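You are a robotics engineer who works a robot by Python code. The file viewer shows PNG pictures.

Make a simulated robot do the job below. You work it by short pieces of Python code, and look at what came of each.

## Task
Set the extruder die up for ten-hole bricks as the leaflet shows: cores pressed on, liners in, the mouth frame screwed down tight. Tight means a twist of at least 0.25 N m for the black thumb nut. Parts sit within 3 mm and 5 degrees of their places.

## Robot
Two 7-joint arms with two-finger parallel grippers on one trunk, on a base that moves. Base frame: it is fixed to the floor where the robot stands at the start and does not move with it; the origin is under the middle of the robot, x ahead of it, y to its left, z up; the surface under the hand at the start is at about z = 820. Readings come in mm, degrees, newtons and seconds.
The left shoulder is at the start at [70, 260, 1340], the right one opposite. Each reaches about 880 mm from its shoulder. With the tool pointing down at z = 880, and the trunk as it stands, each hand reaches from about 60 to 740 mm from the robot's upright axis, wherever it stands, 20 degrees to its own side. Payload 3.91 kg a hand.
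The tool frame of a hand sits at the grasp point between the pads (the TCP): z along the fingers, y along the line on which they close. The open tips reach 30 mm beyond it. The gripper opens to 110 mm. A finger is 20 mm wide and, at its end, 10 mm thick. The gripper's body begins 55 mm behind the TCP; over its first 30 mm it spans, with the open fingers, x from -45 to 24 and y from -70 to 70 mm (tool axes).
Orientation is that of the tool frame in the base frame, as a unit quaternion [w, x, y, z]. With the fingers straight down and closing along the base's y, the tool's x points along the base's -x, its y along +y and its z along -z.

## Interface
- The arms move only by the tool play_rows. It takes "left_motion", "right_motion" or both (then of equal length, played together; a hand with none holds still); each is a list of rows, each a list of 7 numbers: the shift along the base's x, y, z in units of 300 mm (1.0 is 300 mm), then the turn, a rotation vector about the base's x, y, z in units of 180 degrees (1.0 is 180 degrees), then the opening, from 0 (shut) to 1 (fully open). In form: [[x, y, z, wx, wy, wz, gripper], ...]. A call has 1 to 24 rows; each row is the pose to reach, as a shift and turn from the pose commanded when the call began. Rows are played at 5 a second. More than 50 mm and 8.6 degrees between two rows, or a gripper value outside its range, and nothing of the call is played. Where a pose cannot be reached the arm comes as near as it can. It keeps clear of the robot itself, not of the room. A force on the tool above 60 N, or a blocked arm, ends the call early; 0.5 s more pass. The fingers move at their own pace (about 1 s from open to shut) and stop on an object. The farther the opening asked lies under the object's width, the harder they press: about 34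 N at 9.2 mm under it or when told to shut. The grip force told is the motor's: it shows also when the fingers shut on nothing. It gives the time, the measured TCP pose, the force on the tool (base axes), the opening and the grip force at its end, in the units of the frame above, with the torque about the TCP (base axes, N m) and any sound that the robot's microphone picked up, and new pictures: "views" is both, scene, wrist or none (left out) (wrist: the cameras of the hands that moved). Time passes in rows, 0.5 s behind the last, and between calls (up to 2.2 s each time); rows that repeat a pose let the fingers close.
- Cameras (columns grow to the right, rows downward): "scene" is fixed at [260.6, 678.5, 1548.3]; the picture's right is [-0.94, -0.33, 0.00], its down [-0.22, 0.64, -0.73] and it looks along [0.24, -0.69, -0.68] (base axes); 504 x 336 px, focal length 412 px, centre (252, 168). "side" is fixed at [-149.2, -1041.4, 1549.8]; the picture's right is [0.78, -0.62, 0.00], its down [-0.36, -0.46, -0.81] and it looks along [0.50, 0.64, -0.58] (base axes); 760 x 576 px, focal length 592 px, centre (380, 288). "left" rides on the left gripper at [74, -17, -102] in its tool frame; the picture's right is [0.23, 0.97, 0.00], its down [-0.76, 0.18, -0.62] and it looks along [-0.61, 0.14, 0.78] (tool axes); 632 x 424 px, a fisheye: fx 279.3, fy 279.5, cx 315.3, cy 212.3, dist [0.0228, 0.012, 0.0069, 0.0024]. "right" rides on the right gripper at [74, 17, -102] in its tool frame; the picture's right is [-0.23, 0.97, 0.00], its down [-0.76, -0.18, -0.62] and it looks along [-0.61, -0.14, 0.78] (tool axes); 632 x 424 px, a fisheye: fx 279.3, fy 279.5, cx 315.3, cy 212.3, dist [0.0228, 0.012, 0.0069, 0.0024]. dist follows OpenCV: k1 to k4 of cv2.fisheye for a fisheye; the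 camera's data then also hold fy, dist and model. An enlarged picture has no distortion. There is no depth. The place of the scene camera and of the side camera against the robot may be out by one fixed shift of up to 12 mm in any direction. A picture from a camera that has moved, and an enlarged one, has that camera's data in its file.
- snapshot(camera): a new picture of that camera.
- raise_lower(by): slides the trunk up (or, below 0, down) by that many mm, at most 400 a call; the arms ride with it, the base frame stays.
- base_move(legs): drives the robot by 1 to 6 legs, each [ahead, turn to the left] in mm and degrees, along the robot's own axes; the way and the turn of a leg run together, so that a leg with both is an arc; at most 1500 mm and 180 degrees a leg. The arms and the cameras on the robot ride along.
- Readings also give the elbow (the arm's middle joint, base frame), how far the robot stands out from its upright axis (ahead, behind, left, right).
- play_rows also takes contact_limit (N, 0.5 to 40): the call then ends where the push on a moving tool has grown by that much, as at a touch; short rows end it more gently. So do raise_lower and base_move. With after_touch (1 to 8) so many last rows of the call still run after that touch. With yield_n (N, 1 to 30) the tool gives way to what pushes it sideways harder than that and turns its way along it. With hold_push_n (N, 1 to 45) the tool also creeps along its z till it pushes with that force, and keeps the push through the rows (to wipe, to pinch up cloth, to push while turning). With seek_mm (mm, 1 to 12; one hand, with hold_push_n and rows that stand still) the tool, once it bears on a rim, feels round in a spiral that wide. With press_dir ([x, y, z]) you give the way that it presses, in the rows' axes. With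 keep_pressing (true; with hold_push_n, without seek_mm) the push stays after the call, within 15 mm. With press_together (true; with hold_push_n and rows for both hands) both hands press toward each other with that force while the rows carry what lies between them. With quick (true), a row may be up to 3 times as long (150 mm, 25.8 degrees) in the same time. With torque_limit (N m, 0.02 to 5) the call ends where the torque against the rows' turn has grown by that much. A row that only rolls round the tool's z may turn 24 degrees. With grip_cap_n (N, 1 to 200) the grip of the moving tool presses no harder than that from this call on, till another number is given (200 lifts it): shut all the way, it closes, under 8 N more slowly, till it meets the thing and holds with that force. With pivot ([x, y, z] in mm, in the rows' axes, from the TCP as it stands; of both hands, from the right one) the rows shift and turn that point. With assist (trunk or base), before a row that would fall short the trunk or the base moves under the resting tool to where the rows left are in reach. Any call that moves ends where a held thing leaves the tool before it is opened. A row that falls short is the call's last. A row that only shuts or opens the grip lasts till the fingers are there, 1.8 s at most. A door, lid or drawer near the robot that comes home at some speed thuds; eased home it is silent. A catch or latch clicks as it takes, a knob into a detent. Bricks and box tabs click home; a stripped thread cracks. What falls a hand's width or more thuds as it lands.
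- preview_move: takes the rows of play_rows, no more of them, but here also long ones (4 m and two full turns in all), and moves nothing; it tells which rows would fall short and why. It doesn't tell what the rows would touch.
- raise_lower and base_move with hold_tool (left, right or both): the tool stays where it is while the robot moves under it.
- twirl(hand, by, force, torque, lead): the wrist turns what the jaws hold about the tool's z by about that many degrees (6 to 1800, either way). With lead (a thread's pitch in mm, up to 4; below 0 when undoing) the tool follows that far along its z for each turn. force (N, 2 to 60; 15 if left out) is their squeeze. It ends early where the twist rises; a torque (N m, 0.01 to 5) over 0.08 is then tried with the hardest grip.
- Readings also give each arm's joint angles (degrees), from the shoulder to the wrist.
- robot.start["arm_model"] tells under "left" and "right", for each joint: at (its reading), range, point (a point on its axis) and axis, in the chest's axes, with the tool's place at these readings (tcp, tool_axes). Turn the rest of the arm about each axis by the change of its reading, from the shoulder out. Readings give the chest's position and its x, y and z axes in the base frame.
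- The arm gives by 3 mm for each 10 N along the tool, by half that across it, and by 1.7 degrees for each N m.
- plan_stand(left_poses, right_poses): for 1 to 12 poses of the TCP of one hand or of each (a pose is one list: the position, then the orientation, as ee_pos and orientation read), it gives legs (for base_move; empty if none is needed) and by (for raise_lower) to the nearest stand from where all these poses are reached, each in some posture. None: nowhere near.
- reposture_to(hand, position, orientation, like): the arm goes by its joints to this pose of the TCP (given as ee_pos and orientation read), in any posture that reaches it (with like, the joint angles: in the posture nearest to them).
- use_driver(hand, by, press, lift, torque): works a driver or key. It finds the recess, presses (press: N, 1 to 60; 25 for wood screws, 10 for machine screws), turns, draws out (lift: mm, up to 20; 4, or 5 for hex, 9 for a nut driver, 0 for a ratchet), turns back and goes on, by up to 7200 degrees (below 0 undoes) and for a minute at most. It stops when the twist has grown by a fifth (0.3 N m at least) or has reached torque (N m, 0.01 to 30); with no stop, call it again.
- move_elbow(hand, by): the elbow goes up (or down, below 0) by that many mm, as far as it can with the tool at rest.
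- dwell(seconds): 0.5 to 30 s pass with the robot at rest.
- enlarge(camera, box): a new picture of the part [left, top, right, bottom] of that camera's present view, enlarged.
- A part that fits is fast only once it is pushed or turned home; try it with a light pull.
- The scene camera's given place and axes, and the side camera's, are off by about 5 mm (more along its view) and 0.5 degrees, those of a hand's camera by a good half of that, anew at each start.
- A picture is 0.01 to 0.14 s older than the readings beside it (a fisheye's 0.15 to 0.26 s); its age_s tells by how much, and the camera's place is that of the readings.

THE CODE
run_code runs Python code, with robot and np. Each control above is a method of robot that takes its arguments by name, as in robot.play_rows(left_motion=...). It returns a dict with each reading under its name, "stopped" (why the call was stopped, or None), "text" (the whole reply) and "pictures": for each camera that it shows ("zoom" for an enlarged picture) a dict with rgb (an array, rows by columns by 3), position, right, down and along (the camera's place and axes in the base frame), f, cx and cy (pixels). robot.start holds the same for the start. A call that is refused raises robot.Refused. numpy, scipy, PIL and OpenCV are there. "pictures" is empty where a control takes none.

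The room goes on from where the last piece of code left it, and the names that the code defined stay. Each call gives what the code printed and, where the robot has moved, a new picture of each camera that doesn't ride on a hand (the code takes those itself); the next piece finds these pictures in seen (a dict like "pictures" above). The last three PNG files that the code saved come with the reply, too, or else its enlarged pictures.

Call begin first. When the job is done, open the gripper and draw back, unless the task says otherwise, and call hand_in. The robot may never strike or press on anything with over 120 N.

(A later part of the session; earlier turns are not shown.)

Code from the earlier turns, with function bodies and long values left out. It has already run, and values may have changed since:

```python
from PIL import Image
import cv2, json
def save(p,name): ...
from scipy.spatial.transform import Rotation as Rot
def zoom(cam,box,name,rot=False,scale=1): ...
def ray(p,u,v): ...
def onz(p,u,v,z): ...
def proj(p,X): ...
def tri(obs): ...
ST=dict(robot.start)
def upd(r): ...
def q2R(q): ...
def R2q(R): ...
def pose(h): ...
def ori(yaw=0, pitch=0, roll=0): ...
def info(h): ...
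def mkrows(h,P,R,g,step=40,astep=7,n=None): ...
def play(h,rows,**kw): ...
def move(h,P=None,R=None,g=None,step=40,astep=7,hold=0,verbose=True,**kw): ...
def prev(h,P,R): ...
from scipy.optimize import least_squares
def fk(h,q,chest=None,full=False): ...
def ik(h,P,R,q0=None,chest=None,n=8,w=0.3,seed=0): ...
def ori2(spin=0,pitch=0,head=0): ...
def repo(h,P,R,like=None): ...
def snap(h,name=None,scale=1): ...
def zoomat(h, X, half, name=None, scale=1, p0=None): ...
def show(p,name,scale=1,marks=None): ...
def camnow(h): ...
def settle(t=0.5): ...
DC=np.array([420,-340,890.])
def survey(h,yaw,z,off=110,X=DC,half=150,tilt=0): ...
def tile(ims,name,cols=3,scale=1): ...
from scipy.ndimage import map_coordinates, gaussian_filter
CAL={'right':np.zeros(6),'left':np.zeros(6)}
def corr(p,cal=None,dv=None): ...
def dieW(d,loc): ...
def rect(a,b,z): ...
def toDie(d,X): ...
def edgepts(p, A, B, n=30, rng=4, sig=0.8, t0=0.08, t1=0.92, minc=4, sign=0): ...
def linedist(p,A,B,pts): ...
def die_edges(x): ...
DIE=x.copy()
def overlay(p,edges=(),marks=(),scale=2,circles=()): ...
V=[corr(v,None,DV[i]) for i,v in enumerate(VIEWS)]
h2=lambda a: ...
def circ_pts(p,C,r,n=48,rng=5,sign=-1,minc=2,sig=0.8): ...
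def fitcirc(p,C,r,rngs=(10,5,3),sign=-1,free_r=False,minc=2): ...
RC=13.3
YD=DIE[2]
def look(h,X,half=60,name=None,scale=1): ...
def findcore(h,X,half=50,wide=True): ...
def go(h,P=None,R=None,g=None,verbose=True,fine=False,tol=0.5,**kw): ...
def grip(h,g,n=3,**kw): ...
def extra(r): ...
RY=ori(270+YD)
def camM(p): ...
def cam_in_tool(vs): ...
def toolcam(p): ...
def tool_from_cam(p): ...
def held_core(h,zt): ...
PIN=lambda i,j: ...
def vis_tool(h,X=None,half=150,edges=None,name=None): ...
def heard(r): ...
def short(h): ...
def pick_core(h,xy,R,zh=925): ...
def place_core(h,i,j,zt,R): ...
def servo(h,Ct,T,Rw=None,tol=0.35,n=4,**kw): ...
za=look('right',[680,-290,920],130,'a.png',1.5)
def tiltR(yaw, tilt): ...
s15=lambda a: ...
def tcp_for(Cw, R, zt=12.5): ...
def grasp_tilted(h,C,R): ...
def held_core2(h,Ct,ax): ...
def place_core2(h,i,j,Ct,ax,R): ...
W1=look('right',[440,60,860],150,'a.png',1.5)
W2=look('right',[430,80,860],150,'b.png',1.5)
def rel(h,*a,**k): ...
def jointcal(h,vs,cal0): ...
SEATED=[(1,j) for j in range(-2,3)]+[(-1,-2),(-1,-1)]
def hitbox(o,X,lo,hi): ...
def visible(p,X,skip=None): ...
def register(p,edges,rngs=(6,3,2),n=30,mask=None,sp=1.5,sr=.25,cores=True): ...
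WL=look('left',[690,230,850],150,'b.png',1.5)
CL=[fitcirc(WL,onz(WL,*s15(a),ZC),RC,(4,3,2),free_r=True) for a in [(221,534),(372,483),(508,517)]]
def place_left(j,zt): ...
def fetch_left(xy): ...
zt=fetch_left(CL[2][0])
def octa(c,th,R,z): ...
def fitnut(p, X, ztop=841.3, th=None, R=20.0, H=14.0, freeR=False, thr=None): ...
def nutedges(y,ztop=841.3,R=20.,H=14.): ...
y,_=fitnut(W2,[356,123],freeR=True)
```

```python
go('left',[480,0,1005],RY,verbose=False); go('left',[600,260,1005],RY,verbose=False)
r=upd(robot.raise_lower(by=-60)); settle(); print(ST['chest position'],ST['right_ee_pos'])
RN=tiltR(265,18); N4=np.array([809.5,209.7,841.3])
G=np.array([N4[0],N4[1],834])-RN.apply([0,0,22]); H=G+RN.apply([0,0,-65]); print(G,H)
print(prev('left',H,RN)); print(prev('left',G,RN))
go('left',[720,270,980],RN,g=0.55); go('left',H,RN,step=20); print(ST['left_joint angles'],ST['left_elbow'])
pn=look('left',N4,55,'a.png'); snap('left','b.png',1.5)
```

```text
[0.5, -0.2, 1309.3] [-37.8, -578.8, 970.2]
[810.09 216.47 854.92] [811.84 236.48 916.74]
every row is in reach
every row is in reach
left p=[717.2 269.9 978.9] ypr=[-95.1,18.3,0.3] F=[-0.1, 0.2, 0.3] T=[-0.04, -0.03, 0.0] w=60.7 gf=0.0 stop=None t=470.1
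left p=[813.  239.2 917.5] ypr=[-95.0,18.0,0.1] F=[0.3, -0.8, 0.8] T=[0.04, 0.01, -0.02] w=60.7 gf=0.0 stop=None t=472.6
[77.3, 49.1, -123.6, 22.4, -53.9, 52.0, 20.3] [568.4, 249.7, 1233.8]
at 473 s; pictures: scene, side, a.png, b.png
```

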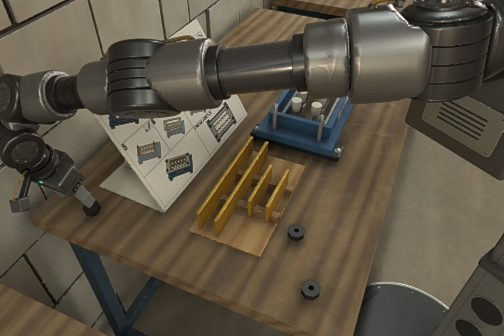

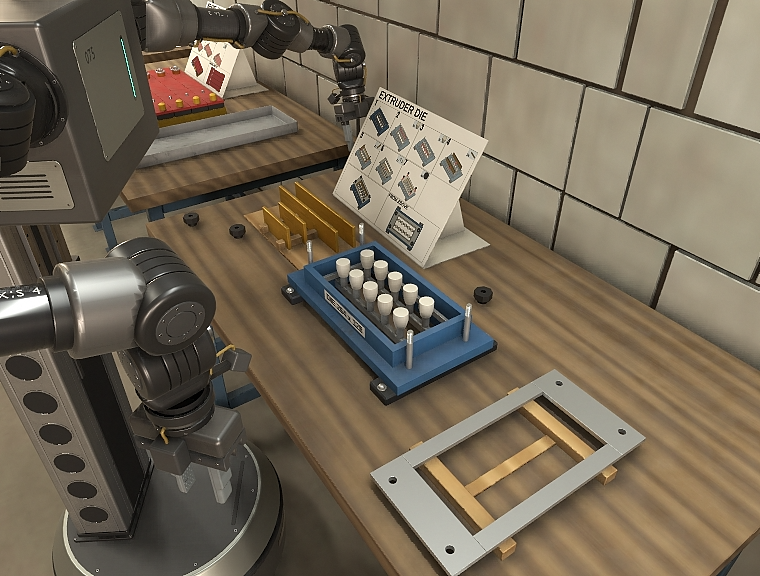

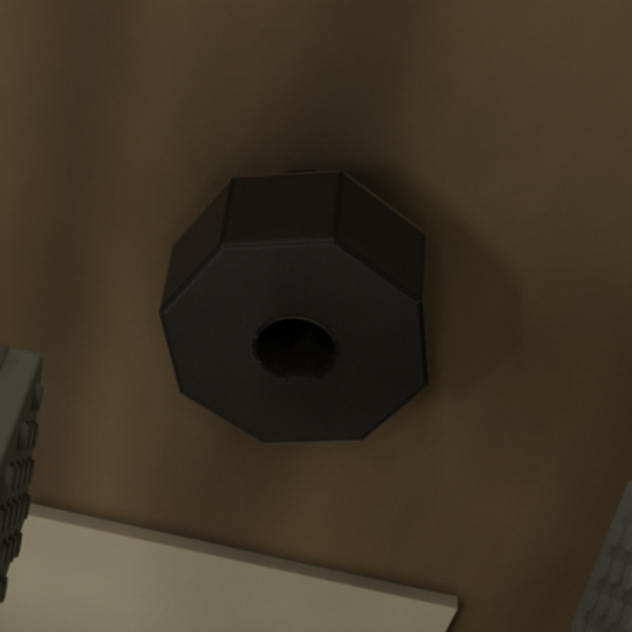

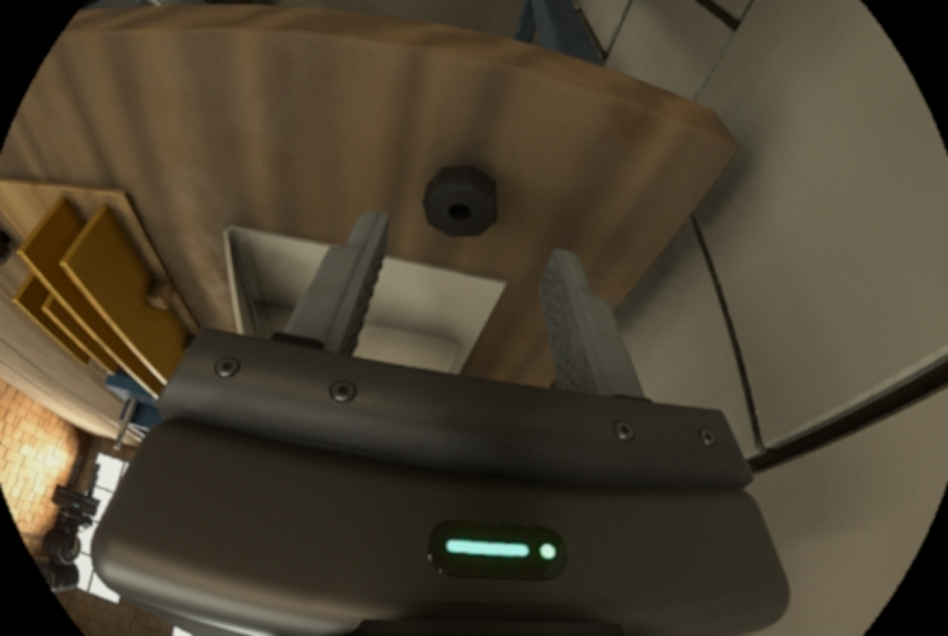

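```python
def oct_from(p,uv,z=841.3):
    W=np.array([onz(p,u,v,z) for u,v in uv]); c=W.mean(0); a=np.arctan2(W[:,1]-c[1],W[:,0]-c[0])
    th=np.degrees(np.angle(np.mean(np.exp(8j*(a-np.pi/8))))/8); return c,th,np.linalg.norm(W-c,axis=1)
c,th,rr=oct_from(pn,[(222,245),(335,241),(420,301),(427,383),(363,439),(263,442),(181,391),(161,313)]); print(c,th,rr)
yaw=270+th; 
if yaw>285: yaw-=45
RN=tiltR(yaw,18); print(yaw)
G=np.array([c[0],c[1],834.5])-RN.apply([0,0,23])
Pt,Rt=tool_from_cam(pn)
print(prev('left',G,RN))
rel('left',G+RN.apply([0,0,-30])-Pt,np.degrees((RN*Rt.inv()).as_rotvec()),step=10)
pn2=look('left',c,60); Pt,Rt=tool_from_cam(pn2); print(G-Pt)
r=rel('left',G-Pt,step=5,contact_limit=6); print(info('left'))
pn2=look('left',c,70,'a.png'); Pt,Rt=tool_from_cam(pn2); print(G-Pt)
```

```text
[808.52 208.64 841.3 ] 13.79408496102852 [18.85 18.68 18.82 18.8  18.94 18.9  18.87 18.8 ]
283.79408496102855
every row is in reach
[  4.18  -7.73 -29.65]
left p=[810.6 214.8 858.2] ypr=[-76.5,17.6,-0.5] F=[0.0, 0.1, 0.3] T=[0.0, 0.0, 0.02] w=60.7 gf=0.1 stop=None t=476.5
[-2.24 -0.15 -1.05]
at 477 s; pictures: scene, side, a.png
```

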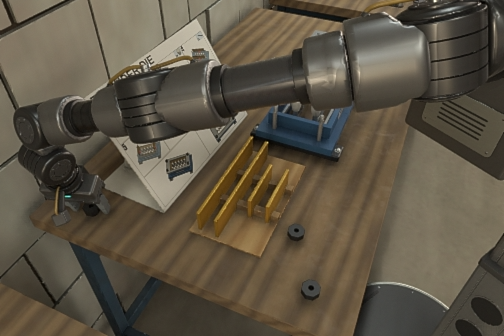

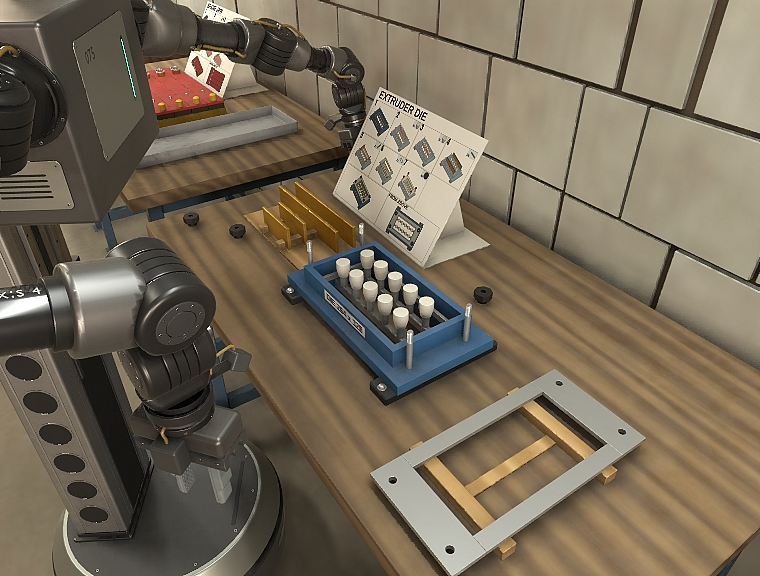

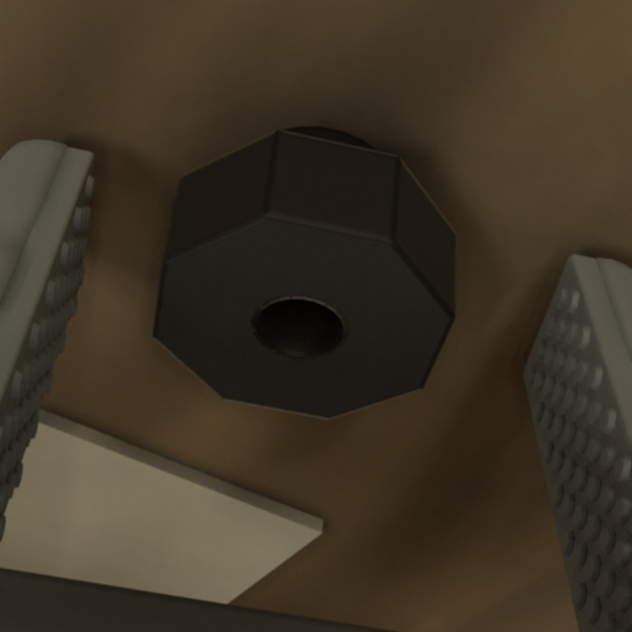

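```python
rel('left',[-1.8,-.2,-.8]); r=grip('left',0.0); print(info('left'))
zg=pose('left')[0][2]
rel('left',[-10,15,60],step=15)
go('left',[700,275,980],RN); go('left',[560,230,990],RN)
r=upd(robot.raise_lower(by=70)); settle()
go('left',[420,50,1000],RN)
t=prev('left',[297,-35,858],RN); print(t)
go('left',[297,-35,930],RN); print(ST['left_joint angles'])
snap('left','a.png',1.5)
```

```text
left p=[807.6 215.7 856.1] ypr=[-76.4,17.7,-0.3] F=[-0.1, 0.8, 0.4] T=[0.0, 0.01, -0.02] w=34.1 gf=33.6 stop=None t=478.8
left p=[699.  273.9 981.4] ypr=[-76.2,17.8,-0.2] F=[0.2, 0.1, -0.1] T=[-0.04, -0.02, 0.02] w=34.1 gf=33.7 stop=None t=483.0
left p=[559.1 230.8 989.6] ypr=[-76.2,18.1,0.1] F=[-1.1, 0.7, -0.4] T=[0.02, 0.02, 0.01] w=34.1 gf=34.2 stop=None t=485.1
left p=[ 419.1   50.5 1003.6] ypr=[-76.2,18.1,0.1] F=[0.1, 0.5, -0.4] T=[-0.01, 0.01, 0.03] w=34.1 gf=33.6 stop=None t=490.0
every row is in reach
left p=[298.7 -36.6 927.7] ypr=[-76.2,18.1,0.2] F=[-0.1, 0.3, -1.1] T=[-0.01, -0.05, 0.0] w=34.1 gf=34.2 stop=None t=492.2
[76.3, 8.7, -139.6, 136.7, -53.1, -63.5, 164.7]
at 492 s; pictures: scene, side, a.png
```

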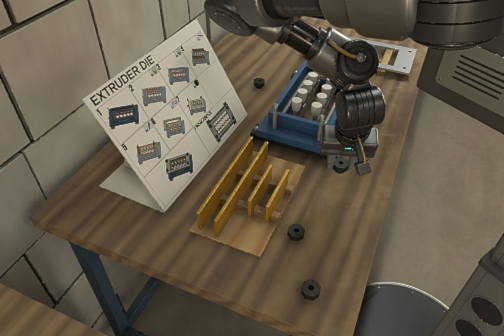

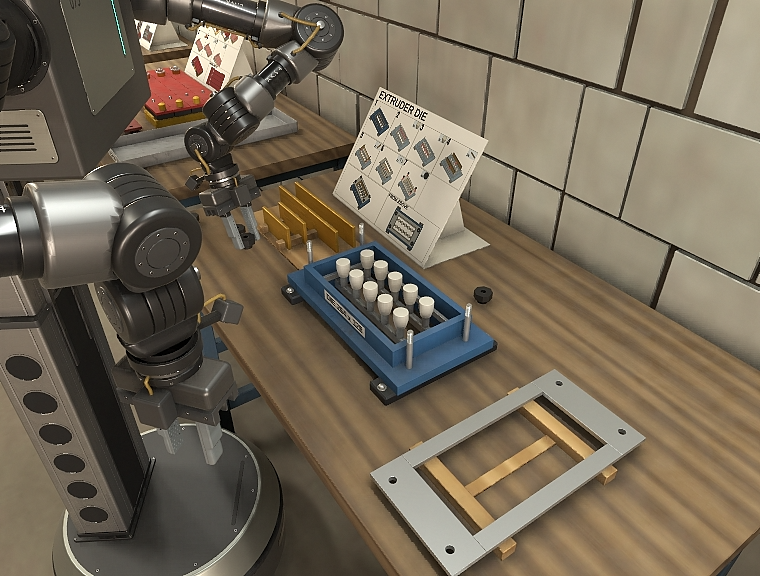

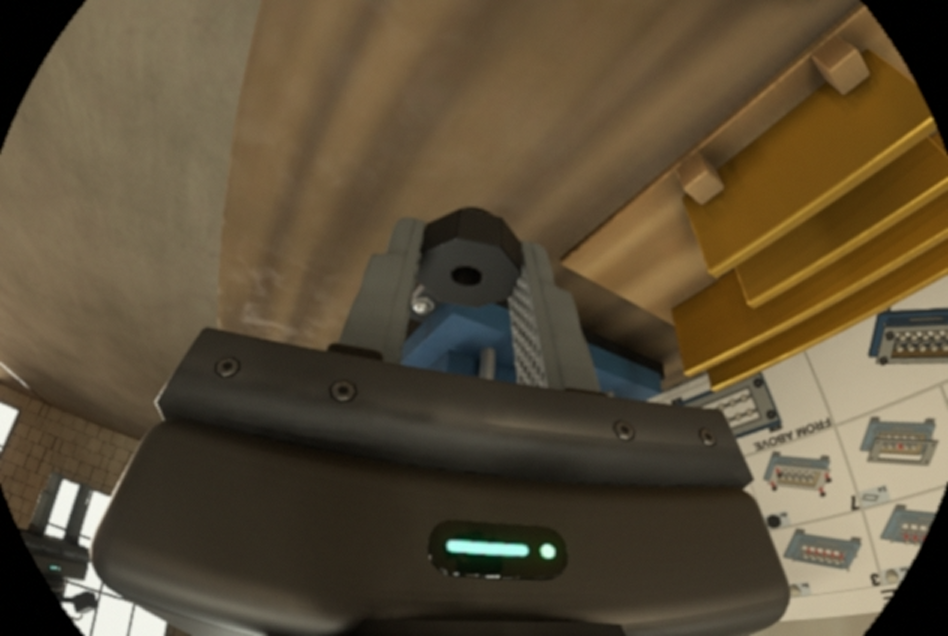

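```python
RN2=tiltR(250,17.7)
go('left',[300,-35,880],RN2,step=15); print(ST['left_joint angles'])
r=rel('left',[0,0,-30],step=2,hold=0,contact_limit=4); print(info('left'))
settle(); grip('left',0.55); rel('left',[0,0,70],step=15)
pn=look('left',[300,-43,841],70,'a.png')
print(prev('left',[450,100,1080],ori(180)))
go('left',[420,30,1020],ori(200)); go('left',[520,170,1120],ori(150)); print(ST['left_joint angles'],ST['chest position'])
```

```text
left p=[300.2 -31.9 878.9] ypr=[-109.9,17.8,-0.1] F=[-0.1, 0.3, 0.2] T=[0.01, -0.01, -0.03] w=34.1 gf=33.7 stop=None t=494.1
[61.9, 32.1, -123.8, 126.1, -34.6, -48.3, 84.2]
left p=[297.4 -33.5 857.7] ypr=[-109.9,17.8,-0.1] F=[0.8, -0.6, 0.5] T=[0.01, 0.0, 0.01] w=34.1 gf=33.6 stop=stopped in row 14 (left hand): the force on the tool changed by as much as was asked; the commanded pose now lies on the row's line, as far along as the tool got t=497.4
left hand would fall short: row 4, 5 (row 4: joint 3, 4 at its end (1 is at the shoulder); short by 27.0 mm and 7.0 degrees; the last pose is in reach with the trunk moved by 50.0 mm; with assist the robot looks for a place from which the rows are in reach)
left p=[ 422.7   31.9 1019.6] ypr=[-160.2,0.0,0.1] F=[0.2, -0.9, -0.2] T=[-0.02, -0.01, 0.02] w=60.3 gf=0.1 stop=None t=503.8
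left p=[ 519.1  167.8 1120.6] ypr=[150.2,-0.2,-0.3] F=[-0.4, 0.5, 0.5] T=[0.0, 0.02, 0.01] w=60.3 gf=0.1 stop=None t=506.8
[121.7, 74.4, -126.5, 137.8, -80.2, 1.0, -23.8] [0.5, -0.5, 1378.4]
at 507 s; pictures: scene, side, a.png
```

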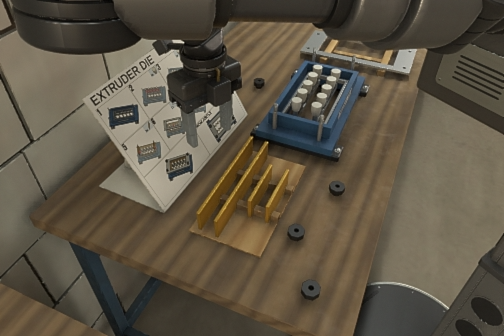

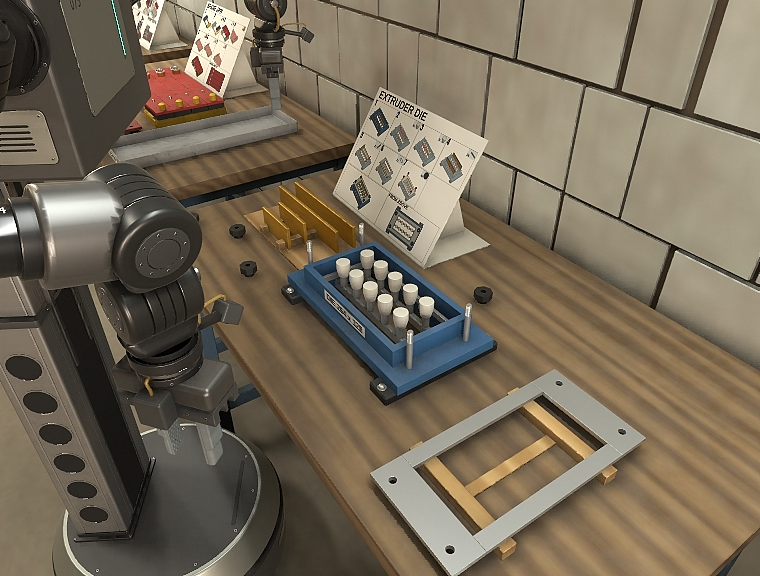

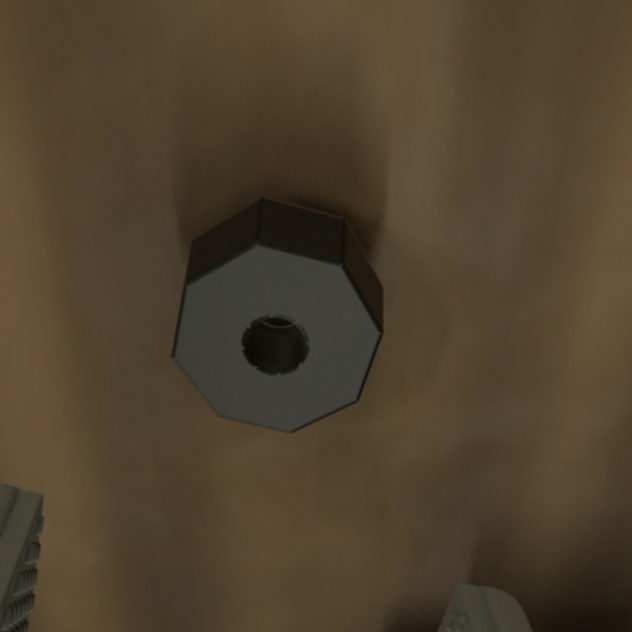

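```python
N4c=oct_from(pn,[(260,245),(342,265),(381,333),(358,402),(291,432),(219,415),(172,356),(186,286)]); print(N4c)
r=upd(robot.base_move(legs=[[0,50]])); settle(); print(ST['robot x, y, heading'],info('right'),info('left'),extra(r))
RV=[]
for yaw,P in [(265,[420,-290,1060]),(180,[450,-330,1060]),(100,[440,-380,1060])]:
    go('right',P,ori(yaw)); settle(); RV.append(zoomat('right',DC,150)); RV[-1]['w']=ST['right_width']
y=jointcal('right',RV,CAL['right'])
PR=[register(corr(v),die_edges(DIE),cores=False)[0] for v in RV]
for (i,j) in SEATED:
    C0=PIN(i,j); ob=[]
    for p in PR:
        C,rr,n=fitcirc(p,[C0[0],C0[1],914.5],RC,(4,3,2),free_r=True)
        if n>34 and visible(p,C,(i,j))[0]: ob.append((p,*proj(p,C)))
    if len(ob)>1: X,e=tri(ob); print((i,j),toDie(DIE,X),e)
tile([v['rgb'] for v in RV],'a.png')
```

```text
(array([297.08, -39.18, 841.3 ]), np.float64(-20.023896266988523), array([18.49, 18.73, 18.58, 18.97, 18.7 , 18.55, 18.96, 18.74]))
[0.6, -0.2, 17.0] right p=[ 433.3 -386.9 1040.3] ypr=[-94.5,0.1,0.3] F=[-0.9, 1.1, 0.0] T=[-0.02, -0.01, 0.02] w=38.3 gf=0.0 stop=None t=510.2 left p=[ 185.8  511.9 1122.7] ypr=[-157.5,-0.2,-0.2] F=[-0.1, 0.5, -0.1] T=[0.02, 0.0, 0.0] w=60.3 gf=0.1 stop=None t=510.2 []
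right p=[ 420.7 -290.  1060.5] ypr=[-94.9,-0.1,0.1] F=[0.0, 0.3, 0.4] T=[0.03, 0.01, 0.01] w=38.3 gf=0.1 stop=None t=511.9
right p=[ 448.6 -329.6 1059.8] ypr=[-180.0,-0.0,0.1] F=[-0.6, 0.3, 0.6] T=[0.01, 0.0, -0.01] w=38.3 gf=0.1 stop=None t=515.9
right p=[ 440.8 -378.3 1058.3] ypr=[99.8,0.2,-0.3] F=[0.4, 0.7, -0.6] T=[0.0, 0.0, 0.0] w=38.3 gf=0.0 stop=None t=519.7
[-0.09 -0.64 -0.15 -0.15  0.15  0.11 -0.66 -1.11  0.01] 0.27350362386845956
[[ 0.    0.27 -0.09 -0.04 -0.01  0.  ]
 [-0.18 -0.32  0.09 -0.02 -0.01 -0.01]
 [ 0.17  0.04 -0.01  0.05  0.04  0.01]]
(1, -2) [ 28.   -95.75 914.75] [0.03 0.03]
(1, -1) [ 28.04 -47.9  914.69] [0.04 0.04]
(1, 0) [ 28.05  -0.05 914.65] [0.03 0.03]
(1, 1) [ 28.06  47.85 914.52] [0.03 0.05 0.03]
(1, 2) [ 28.    96.   914.01] [0.11 0.17 0.13]
(-1, -2) [-27.9  -95.75 914.78] [0.04 0.11 0.09]
(-1, -1) [-27.93 -47.86 914.8 ] [0.01 0.01]
(-1, 0) [-27.91  -0.05 914.56] [0.07 0.07]
(-1, 1) [-27.89  47.87 914.48] [0.07 0.07]
at 520 s; pictures: scene, side, a.png
```

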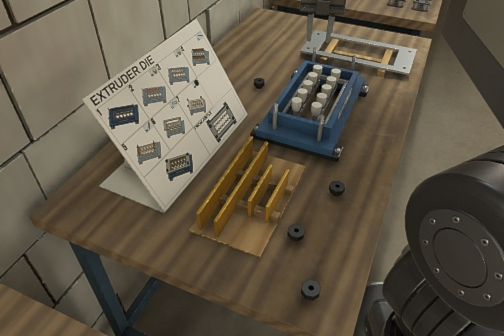

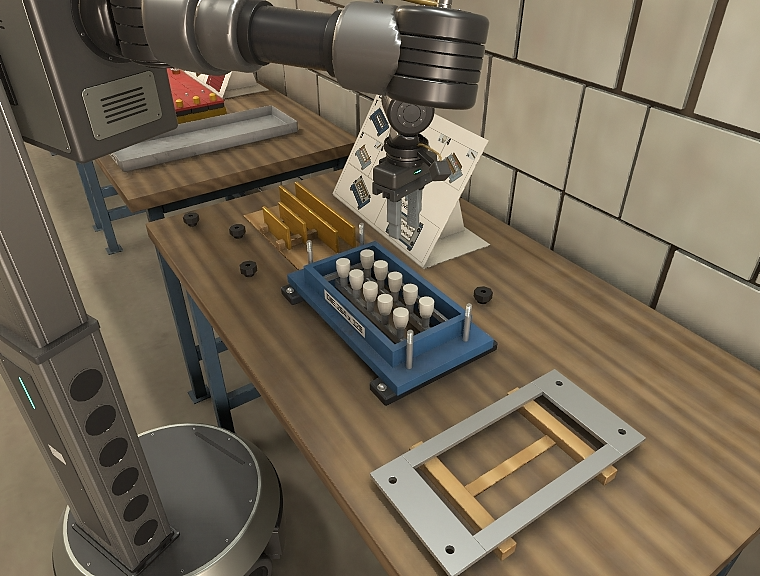

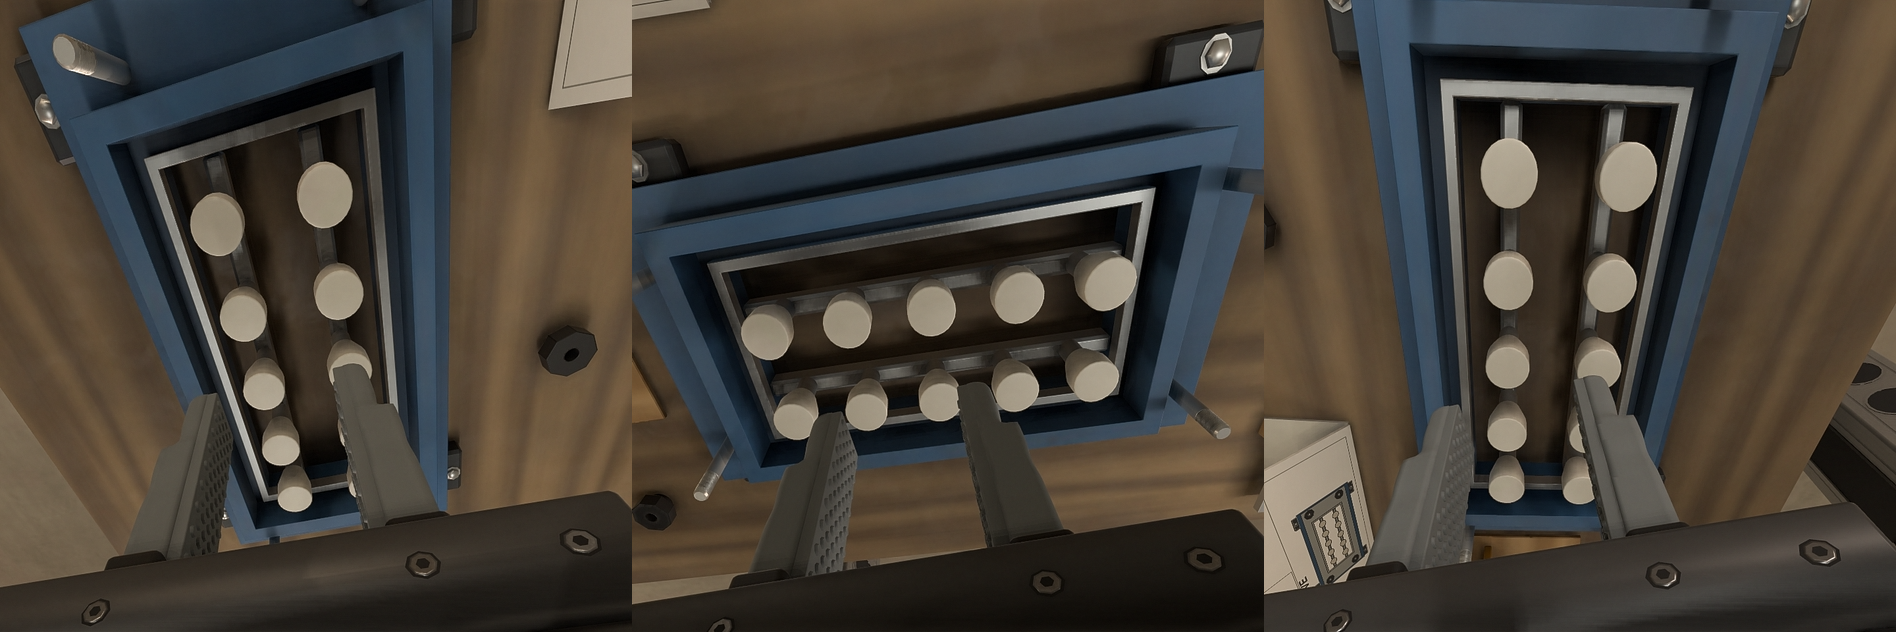

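```python
CAL['right']=(CAL['right']*2+y[:6])/3; DIE[:2]+=[-0.6,-0.9]
go('right',[440,-100,1040],ori(180),g=0.8,verbose=False)
KV=[]
for P,X in [([470,60,1000],[525,40,878]),([400,60,1000],[470,40,878]),([520,60,1040],[490,40,878])]:
    t=prev('right',P,ori(180+YD)); 
    if 'every' not in t: print(t); continue
    go('right',P,ori(180+YD)); settle(); KV.append(look('right',X,190))
tile([v['rgb'] for v in KV],'a.png')
go('right',[500,40,1000],ori(180+YD))
zoom('side',[245,175,365,265],'b.png',scale=1.3)
```

```text
right p=[468.2  59.5 999.6] ypr=[175.2,-0.3,-0.2] F=[0.4, 1.0, -0.2] T=[-0.03, 0.03, -0.01] w=88.0 gf=0.0 stop=None t=526.1
right p=[ 401.1   57.4 1000.2] ypr=[175.6,0.2,0.0] F=[-0.6, 0.4, 0.6] T=[0.0, 0.02, 0.0] w=88.0 gf=0.0 stop=None t=528.4
right p=[ 517.7   59.9 1040.9] ypr=[175.2,-0.1,-0.2] F=[-0.6, 0.1, -1.0] T=[-0.03, 0.0, -0.01] w=88.0 gf=0.0 stop=None t=531.1
right p=[ 502.8   40.7 1001.1] ypr=[175.4,0.1,0.2] F=[0.0, 0.5, 0.0] T=[0.0, 0.0, 0.01] w=88.0 gf=0.0 stop=None t=532.9
at 533 s; pictures: scene, side, a.png, b.png
```

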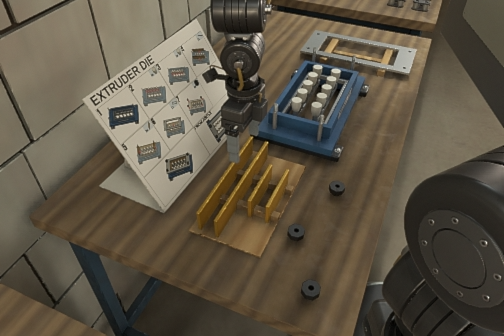

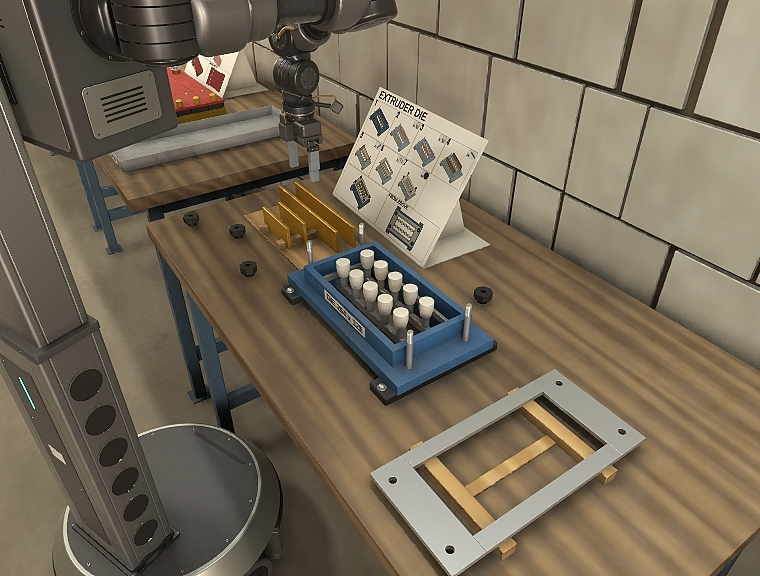

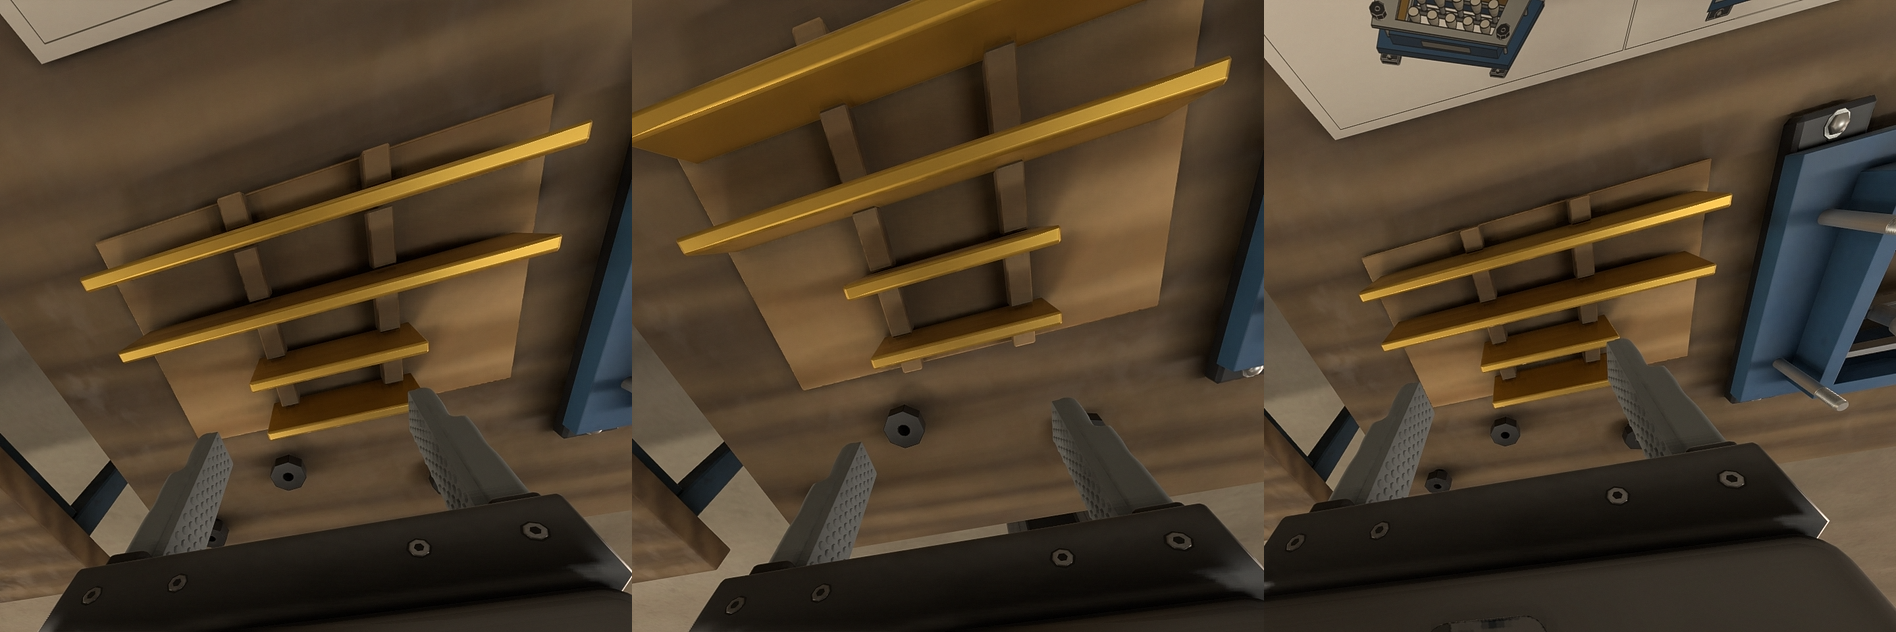

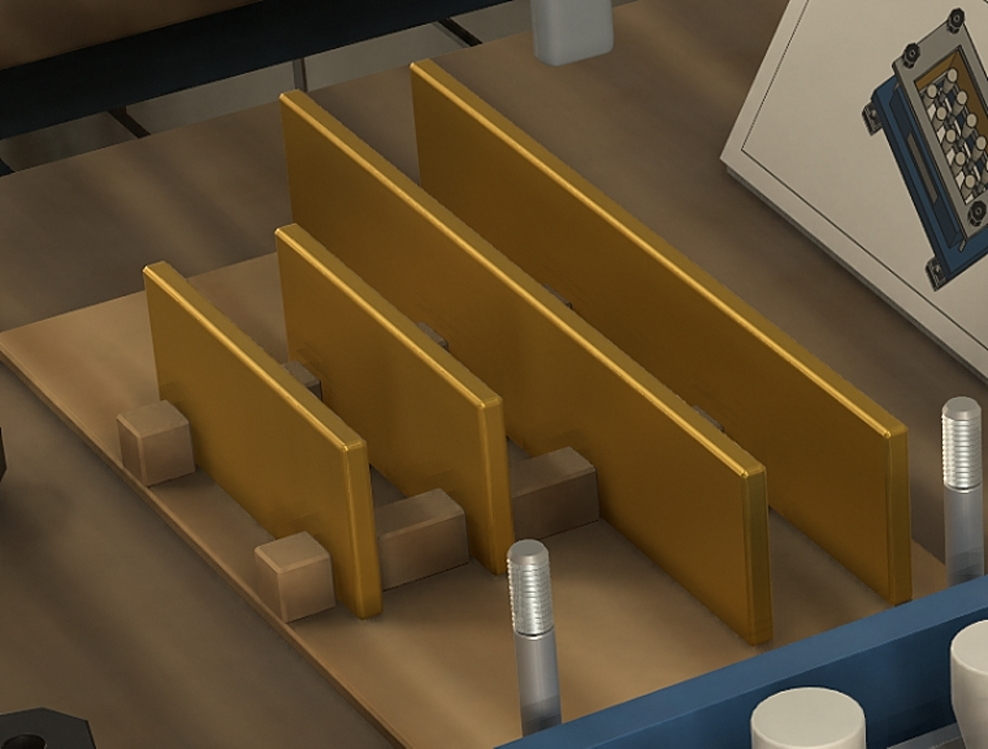

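```python
def box_sil(p,c,yaw,a,b,z0,z1,rr=1.0):
    # silhouette edges of a rounded box: returns list (id,A,B); half sizes a (across), b (along)
    R=Rot.from_euler('z',yaw,degrees=True); C=np.array([c[0],c[1],(z0+z1)/2]); hs=np.array([a,b,(z1-z0)/2]); o=R.inv().apply(p['position']-C); E=[]
    for ax in range(3):
        i,j=[k for k in range(3) if k!=ax]
        for si in(-1,1):
            for sj in(-1,1):
                fi=si*o[i]>hs[i]; fj=sj*o[j]>hs[j]
                if fi!=fj: E.append((ax,si,sj))
    return E
def box_edge(p,c,yaw,a,b,z0,z1,e,rr=1.0):
    R=Rot.from_euler('z',yaw,degrees=True); C=np.array([c[0],c[1],(z0+z1)/2]); hs=np.array([a,b,(z1-z0)/2]); o=R.inv().apply(p['position']-C)
    ax,si,sj=e; i,j=[k for k in range(3) if k!=ax]
    q=np.array([si*(hs[i]-rr),sj*(hs[j]-rr)]); d=q-o[[i,j]]; n=np.array([-d[1],d[0]])/np.linalg.norm(d)
    if n@[si,sj]<0: n=-n
    q=q+rr*n; A=np.zeros(3); A[i],A[j]=q; B=A.copy(); A[ax]=-hs[ax]; B[ax]=hs[ax]
    return C+R.apply(A),C+R.apply(B)
def fitliner(views,x0,rngs=(4,2.5,2),fix=None):
    x=np.array(x0,float); n=len(views); D=np.zeros((n,3))   # cx,cy,yaw,halflen,ztop,halfthick
    def sh(p,d): q=dict(p); q['position']=p['position']+d; return q
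    for rng in rngs:
        OB=[]
        for k,p in enumerate(views):
            q=sh(p,D[k])
            for e in box_sil(q,x,x[2],x[5],x[3],823.5,x[4]):
                if e[0]!=2 and e[2]==-1: continue
                A,B=box_edge(q,x,x[2],x[5],x[3],823.5,x[4],e)
                pts=edgepts(q,A,B,n=20 if e[0]==1 else 6,rng=rng,minc=6,t0=.25 if e[0]!=1 else .05,t1=.75 if e[0]!=1 else .95)
                if '_g' in q: p['_g']=q['_g']
                if len(pts)>1: OB.append((k,e,pts))
        def res(y):
            Dd=y[6:].reshape(n,3); o=[]
            for k,e,pts in OB:
                q=sh(views[k],Dd[k]); o.append(linedist(q,*box_edge(q,y,y[2],y[5],y[3],823.5,y[4],e),pts))
            return np.r_[np.concatenate(o),(Dd/.5*.4).ravel(),(y[5]-4)*2]
        o=least_squares(res,np.r_[x,D.ravel()],loss='cauchy',f_scale=.5); x=o.x[:6]; D=o.x[6:].reshape(n,3)
    return x,D,(np.abs(o.fun)<.6).mean()
LIN=[]
for x0 in [(546.9,38.8,-4.66,139.5,879,4),(504,45.5,-4.66,139.5,879,4),(463,45,-4.9,63.3,879,4),(420.7,48,-4.8,63.3,879,4)]:
    x,D,f=fitliner(KV+[W1,W2],x0,rngs=(5,4,2.5,2)); print(x,round(f,2),np.abs(D).max()); LIN.append(x)
E=[]
for x in LIN: E+=[box_edge(KV[1],x,x[2],x[5],x[3],823.5,x[4],e) for e in box_sil(KV[1],x,x[2],x[5],x[3],823.5,x[4])]
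Image.fromarray(overlay(KV[1],E,scale=2.5)[:1000]).save('a.png')
```

```text
[547.17  38.72  -4.66 139.48 880.37   3.3 ] 0.83 2.6316858644956116
[503.82  45.21  -4.61 139.99 879.49   3.25] 0.84 0.9496326960839317
[462.58  44.88  -4.87  63.55 879.58   3.4 ] 0.92 1.3178611738566048
[420.64  48.27  -4.66  63.51 879.37   3.42] 0.91 1.071987268519095
at 533 s; pictures: a.png
```

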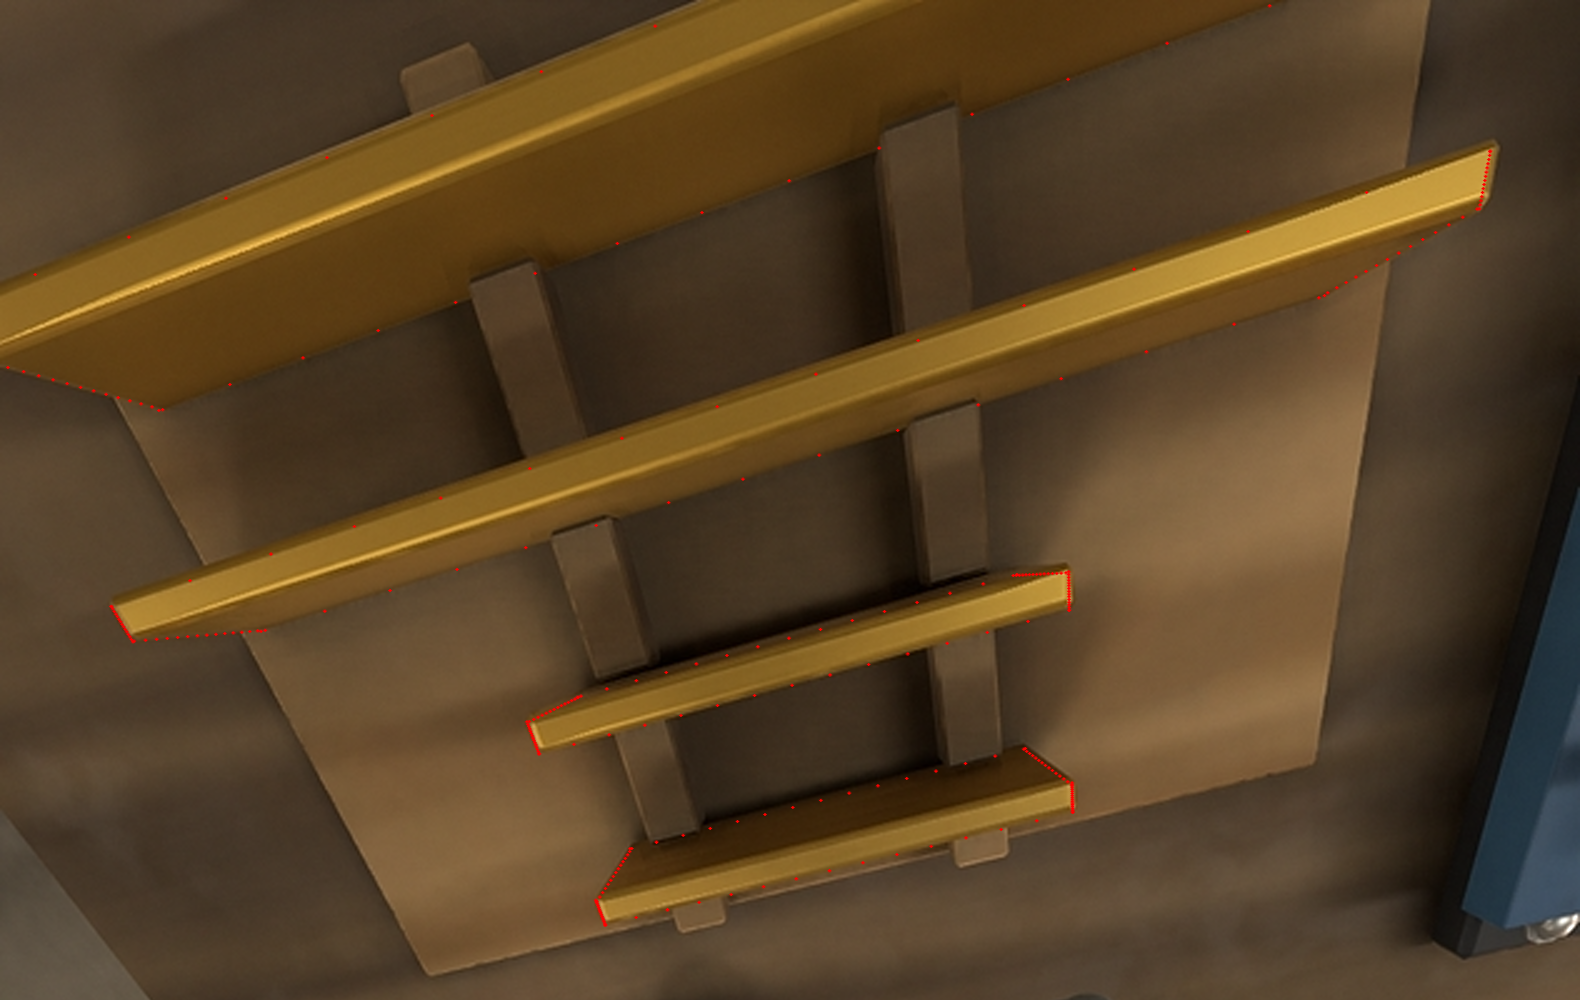

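```python
def approach_liner(x,R,zg=893.5):
    h='right'
    t=prev(h,[x[0],x[1],zg],R); print(t)
    go(h,[x[0],x[1],960],R,g=0.27,verbose=False)
    for z in (918,zg,zg,zg):
        p=look(h,[x[0],x[1]+20,880],120); Pt,Rt=tool_from_cam(p); d=np.array([x[0],x[1],z])-Pt; rv=np.degrees((R*Rt.inv()).as_rotvec()); print('  d',d,rv)
        if np.linalg.norm(d[:2])<.8 and abs(d[2])<1.2: break
        r=rel(h,d,rv if np.linalg.norm(rv)>.25 else (0,0,0),step=6 if z==zg else 15,**(dict(contact_limit=6) if d[2]<-10 and z==zg else {})); assert not r['stopped']
    p=look(h,[x[0],x[1]+20,880],120); Pt,Rt=tool_from_cam(p); print(' at',Pt-[x[0],x[1],zg],np.degrees((R*Rt.inv()).as_rotvec()))
    c=dieW(x,rect(3.2,x[3],879.5)); Image.fromarray(overlay(p,[(c[k],c[(k+1)%4]) for k in range(4)],scale=1.5)).save('a.png')
    return p
go('right',[500,40,1000],RY,g=.27,verbose=False)
LA=LIN[0].copy(); LA[:2]=[546.9,38.8]
pg=approach_liner(LA,ori(270+LA[2]))
```

```text
every row is in reach
  d [ -1.85   0.4  -41.85] [ 0.12  0.16 -0.07]
  d [  0.36  -0.21 -25.37] [ 0.15  0.2  -0.17]
  d [ 0.23 -0.94  1.53] [ 0.15  0.2  -0.11]
  d [0.1  0.68 0.09] [-0.17 -0.42 -0.08]
 at [-0.1  -0.68 -0.09] [-0.17 -0.42 -0.08]
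at 543 s; pictures: scene, side, a.png
```

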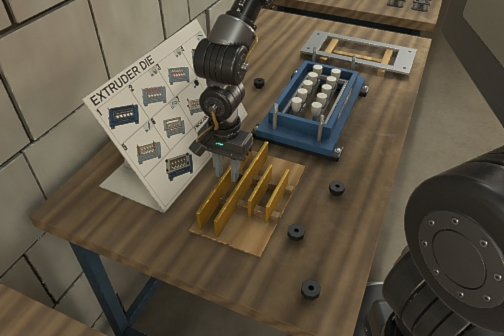

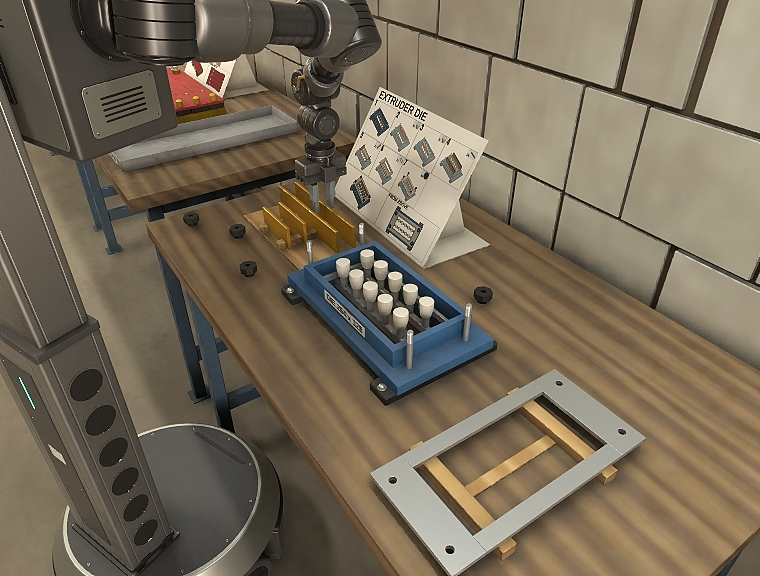

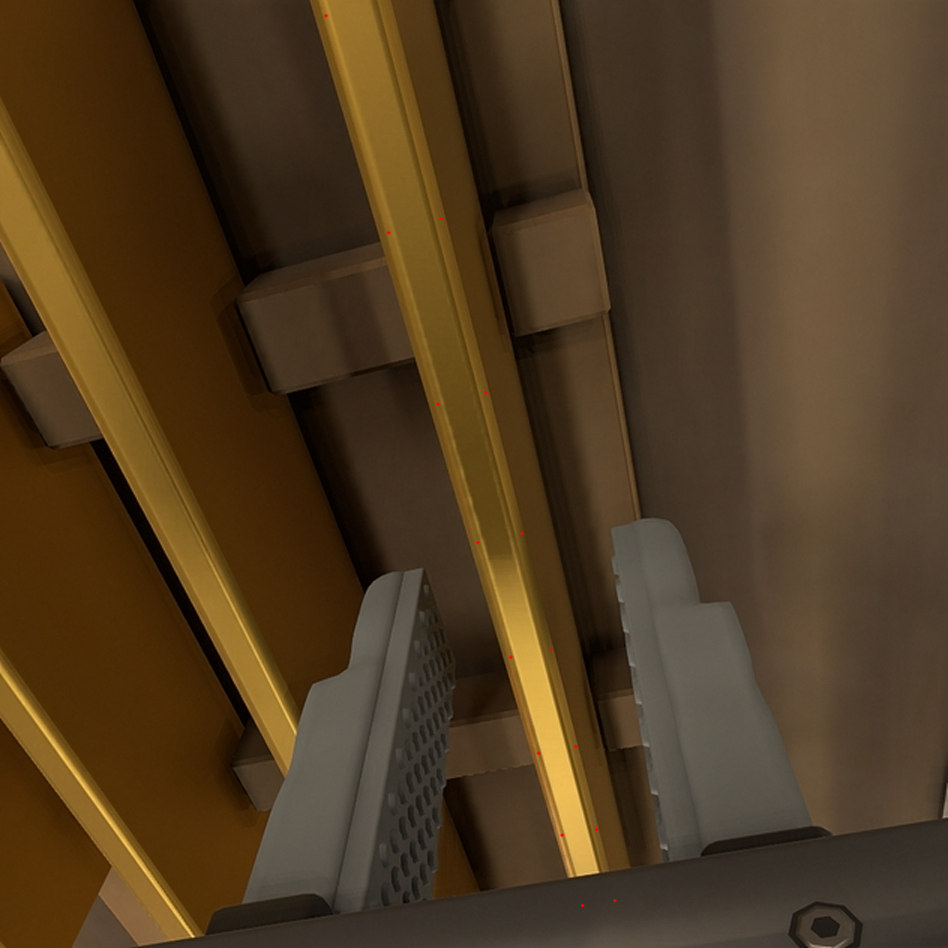

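```python
Pg,Rg=tool_from_cam(pg)
r=grip('right',0.0); print(info('right'))
r=rel('right',[0,0,25],step=4); print(info('right'),extra(r))
r=rel('right',[0,0,115],step=15); print(info('right'),extra(r))
settle(1); print(info('right'))
p=look('right',pose('right')[0]+[0,20,-14],120,'a.png',1.5)
zoom('side',[255,90,395,240],'b.png',scale=1.3)
```

```text
right p=[545.8  38.6 893.9] ypr=[-94.6,-0.2,-0.2] F=[1.2, -0.2, 0.0] T=[0.0, -0.15, 0.11] w=7.7 gf=34.5 stop=None t=544.6
right p=[546.5  38.3 917.2] ypr=[-94.8,-0.1,-0.4] F=[-0.1, -0.9, -10.2] T=[0.02, 0.02, -0.02] w=7.7 gf=33.7 stop=None t=547.0 []
right p=[ 549.8   37.2 1036.8] ypr=[-94.9,-0.1,-0.6] F=[0.5, -0.1, -10.4] T=[-0.02, -0.01, -0.01] w=7.7 gf=33.9 stop=None t=549.4 []
right p=[ 549.8   37.4 1036.6] ypr=[-94.9,0.1,-0.6] F=[-0.3, -0.5, -10.4] T=[0.02, 0.02, 0.0] w=7.7 gf=33.7 stop=None t=550.4
at 550 s; pictures: scene, side, a.png, b.png
```

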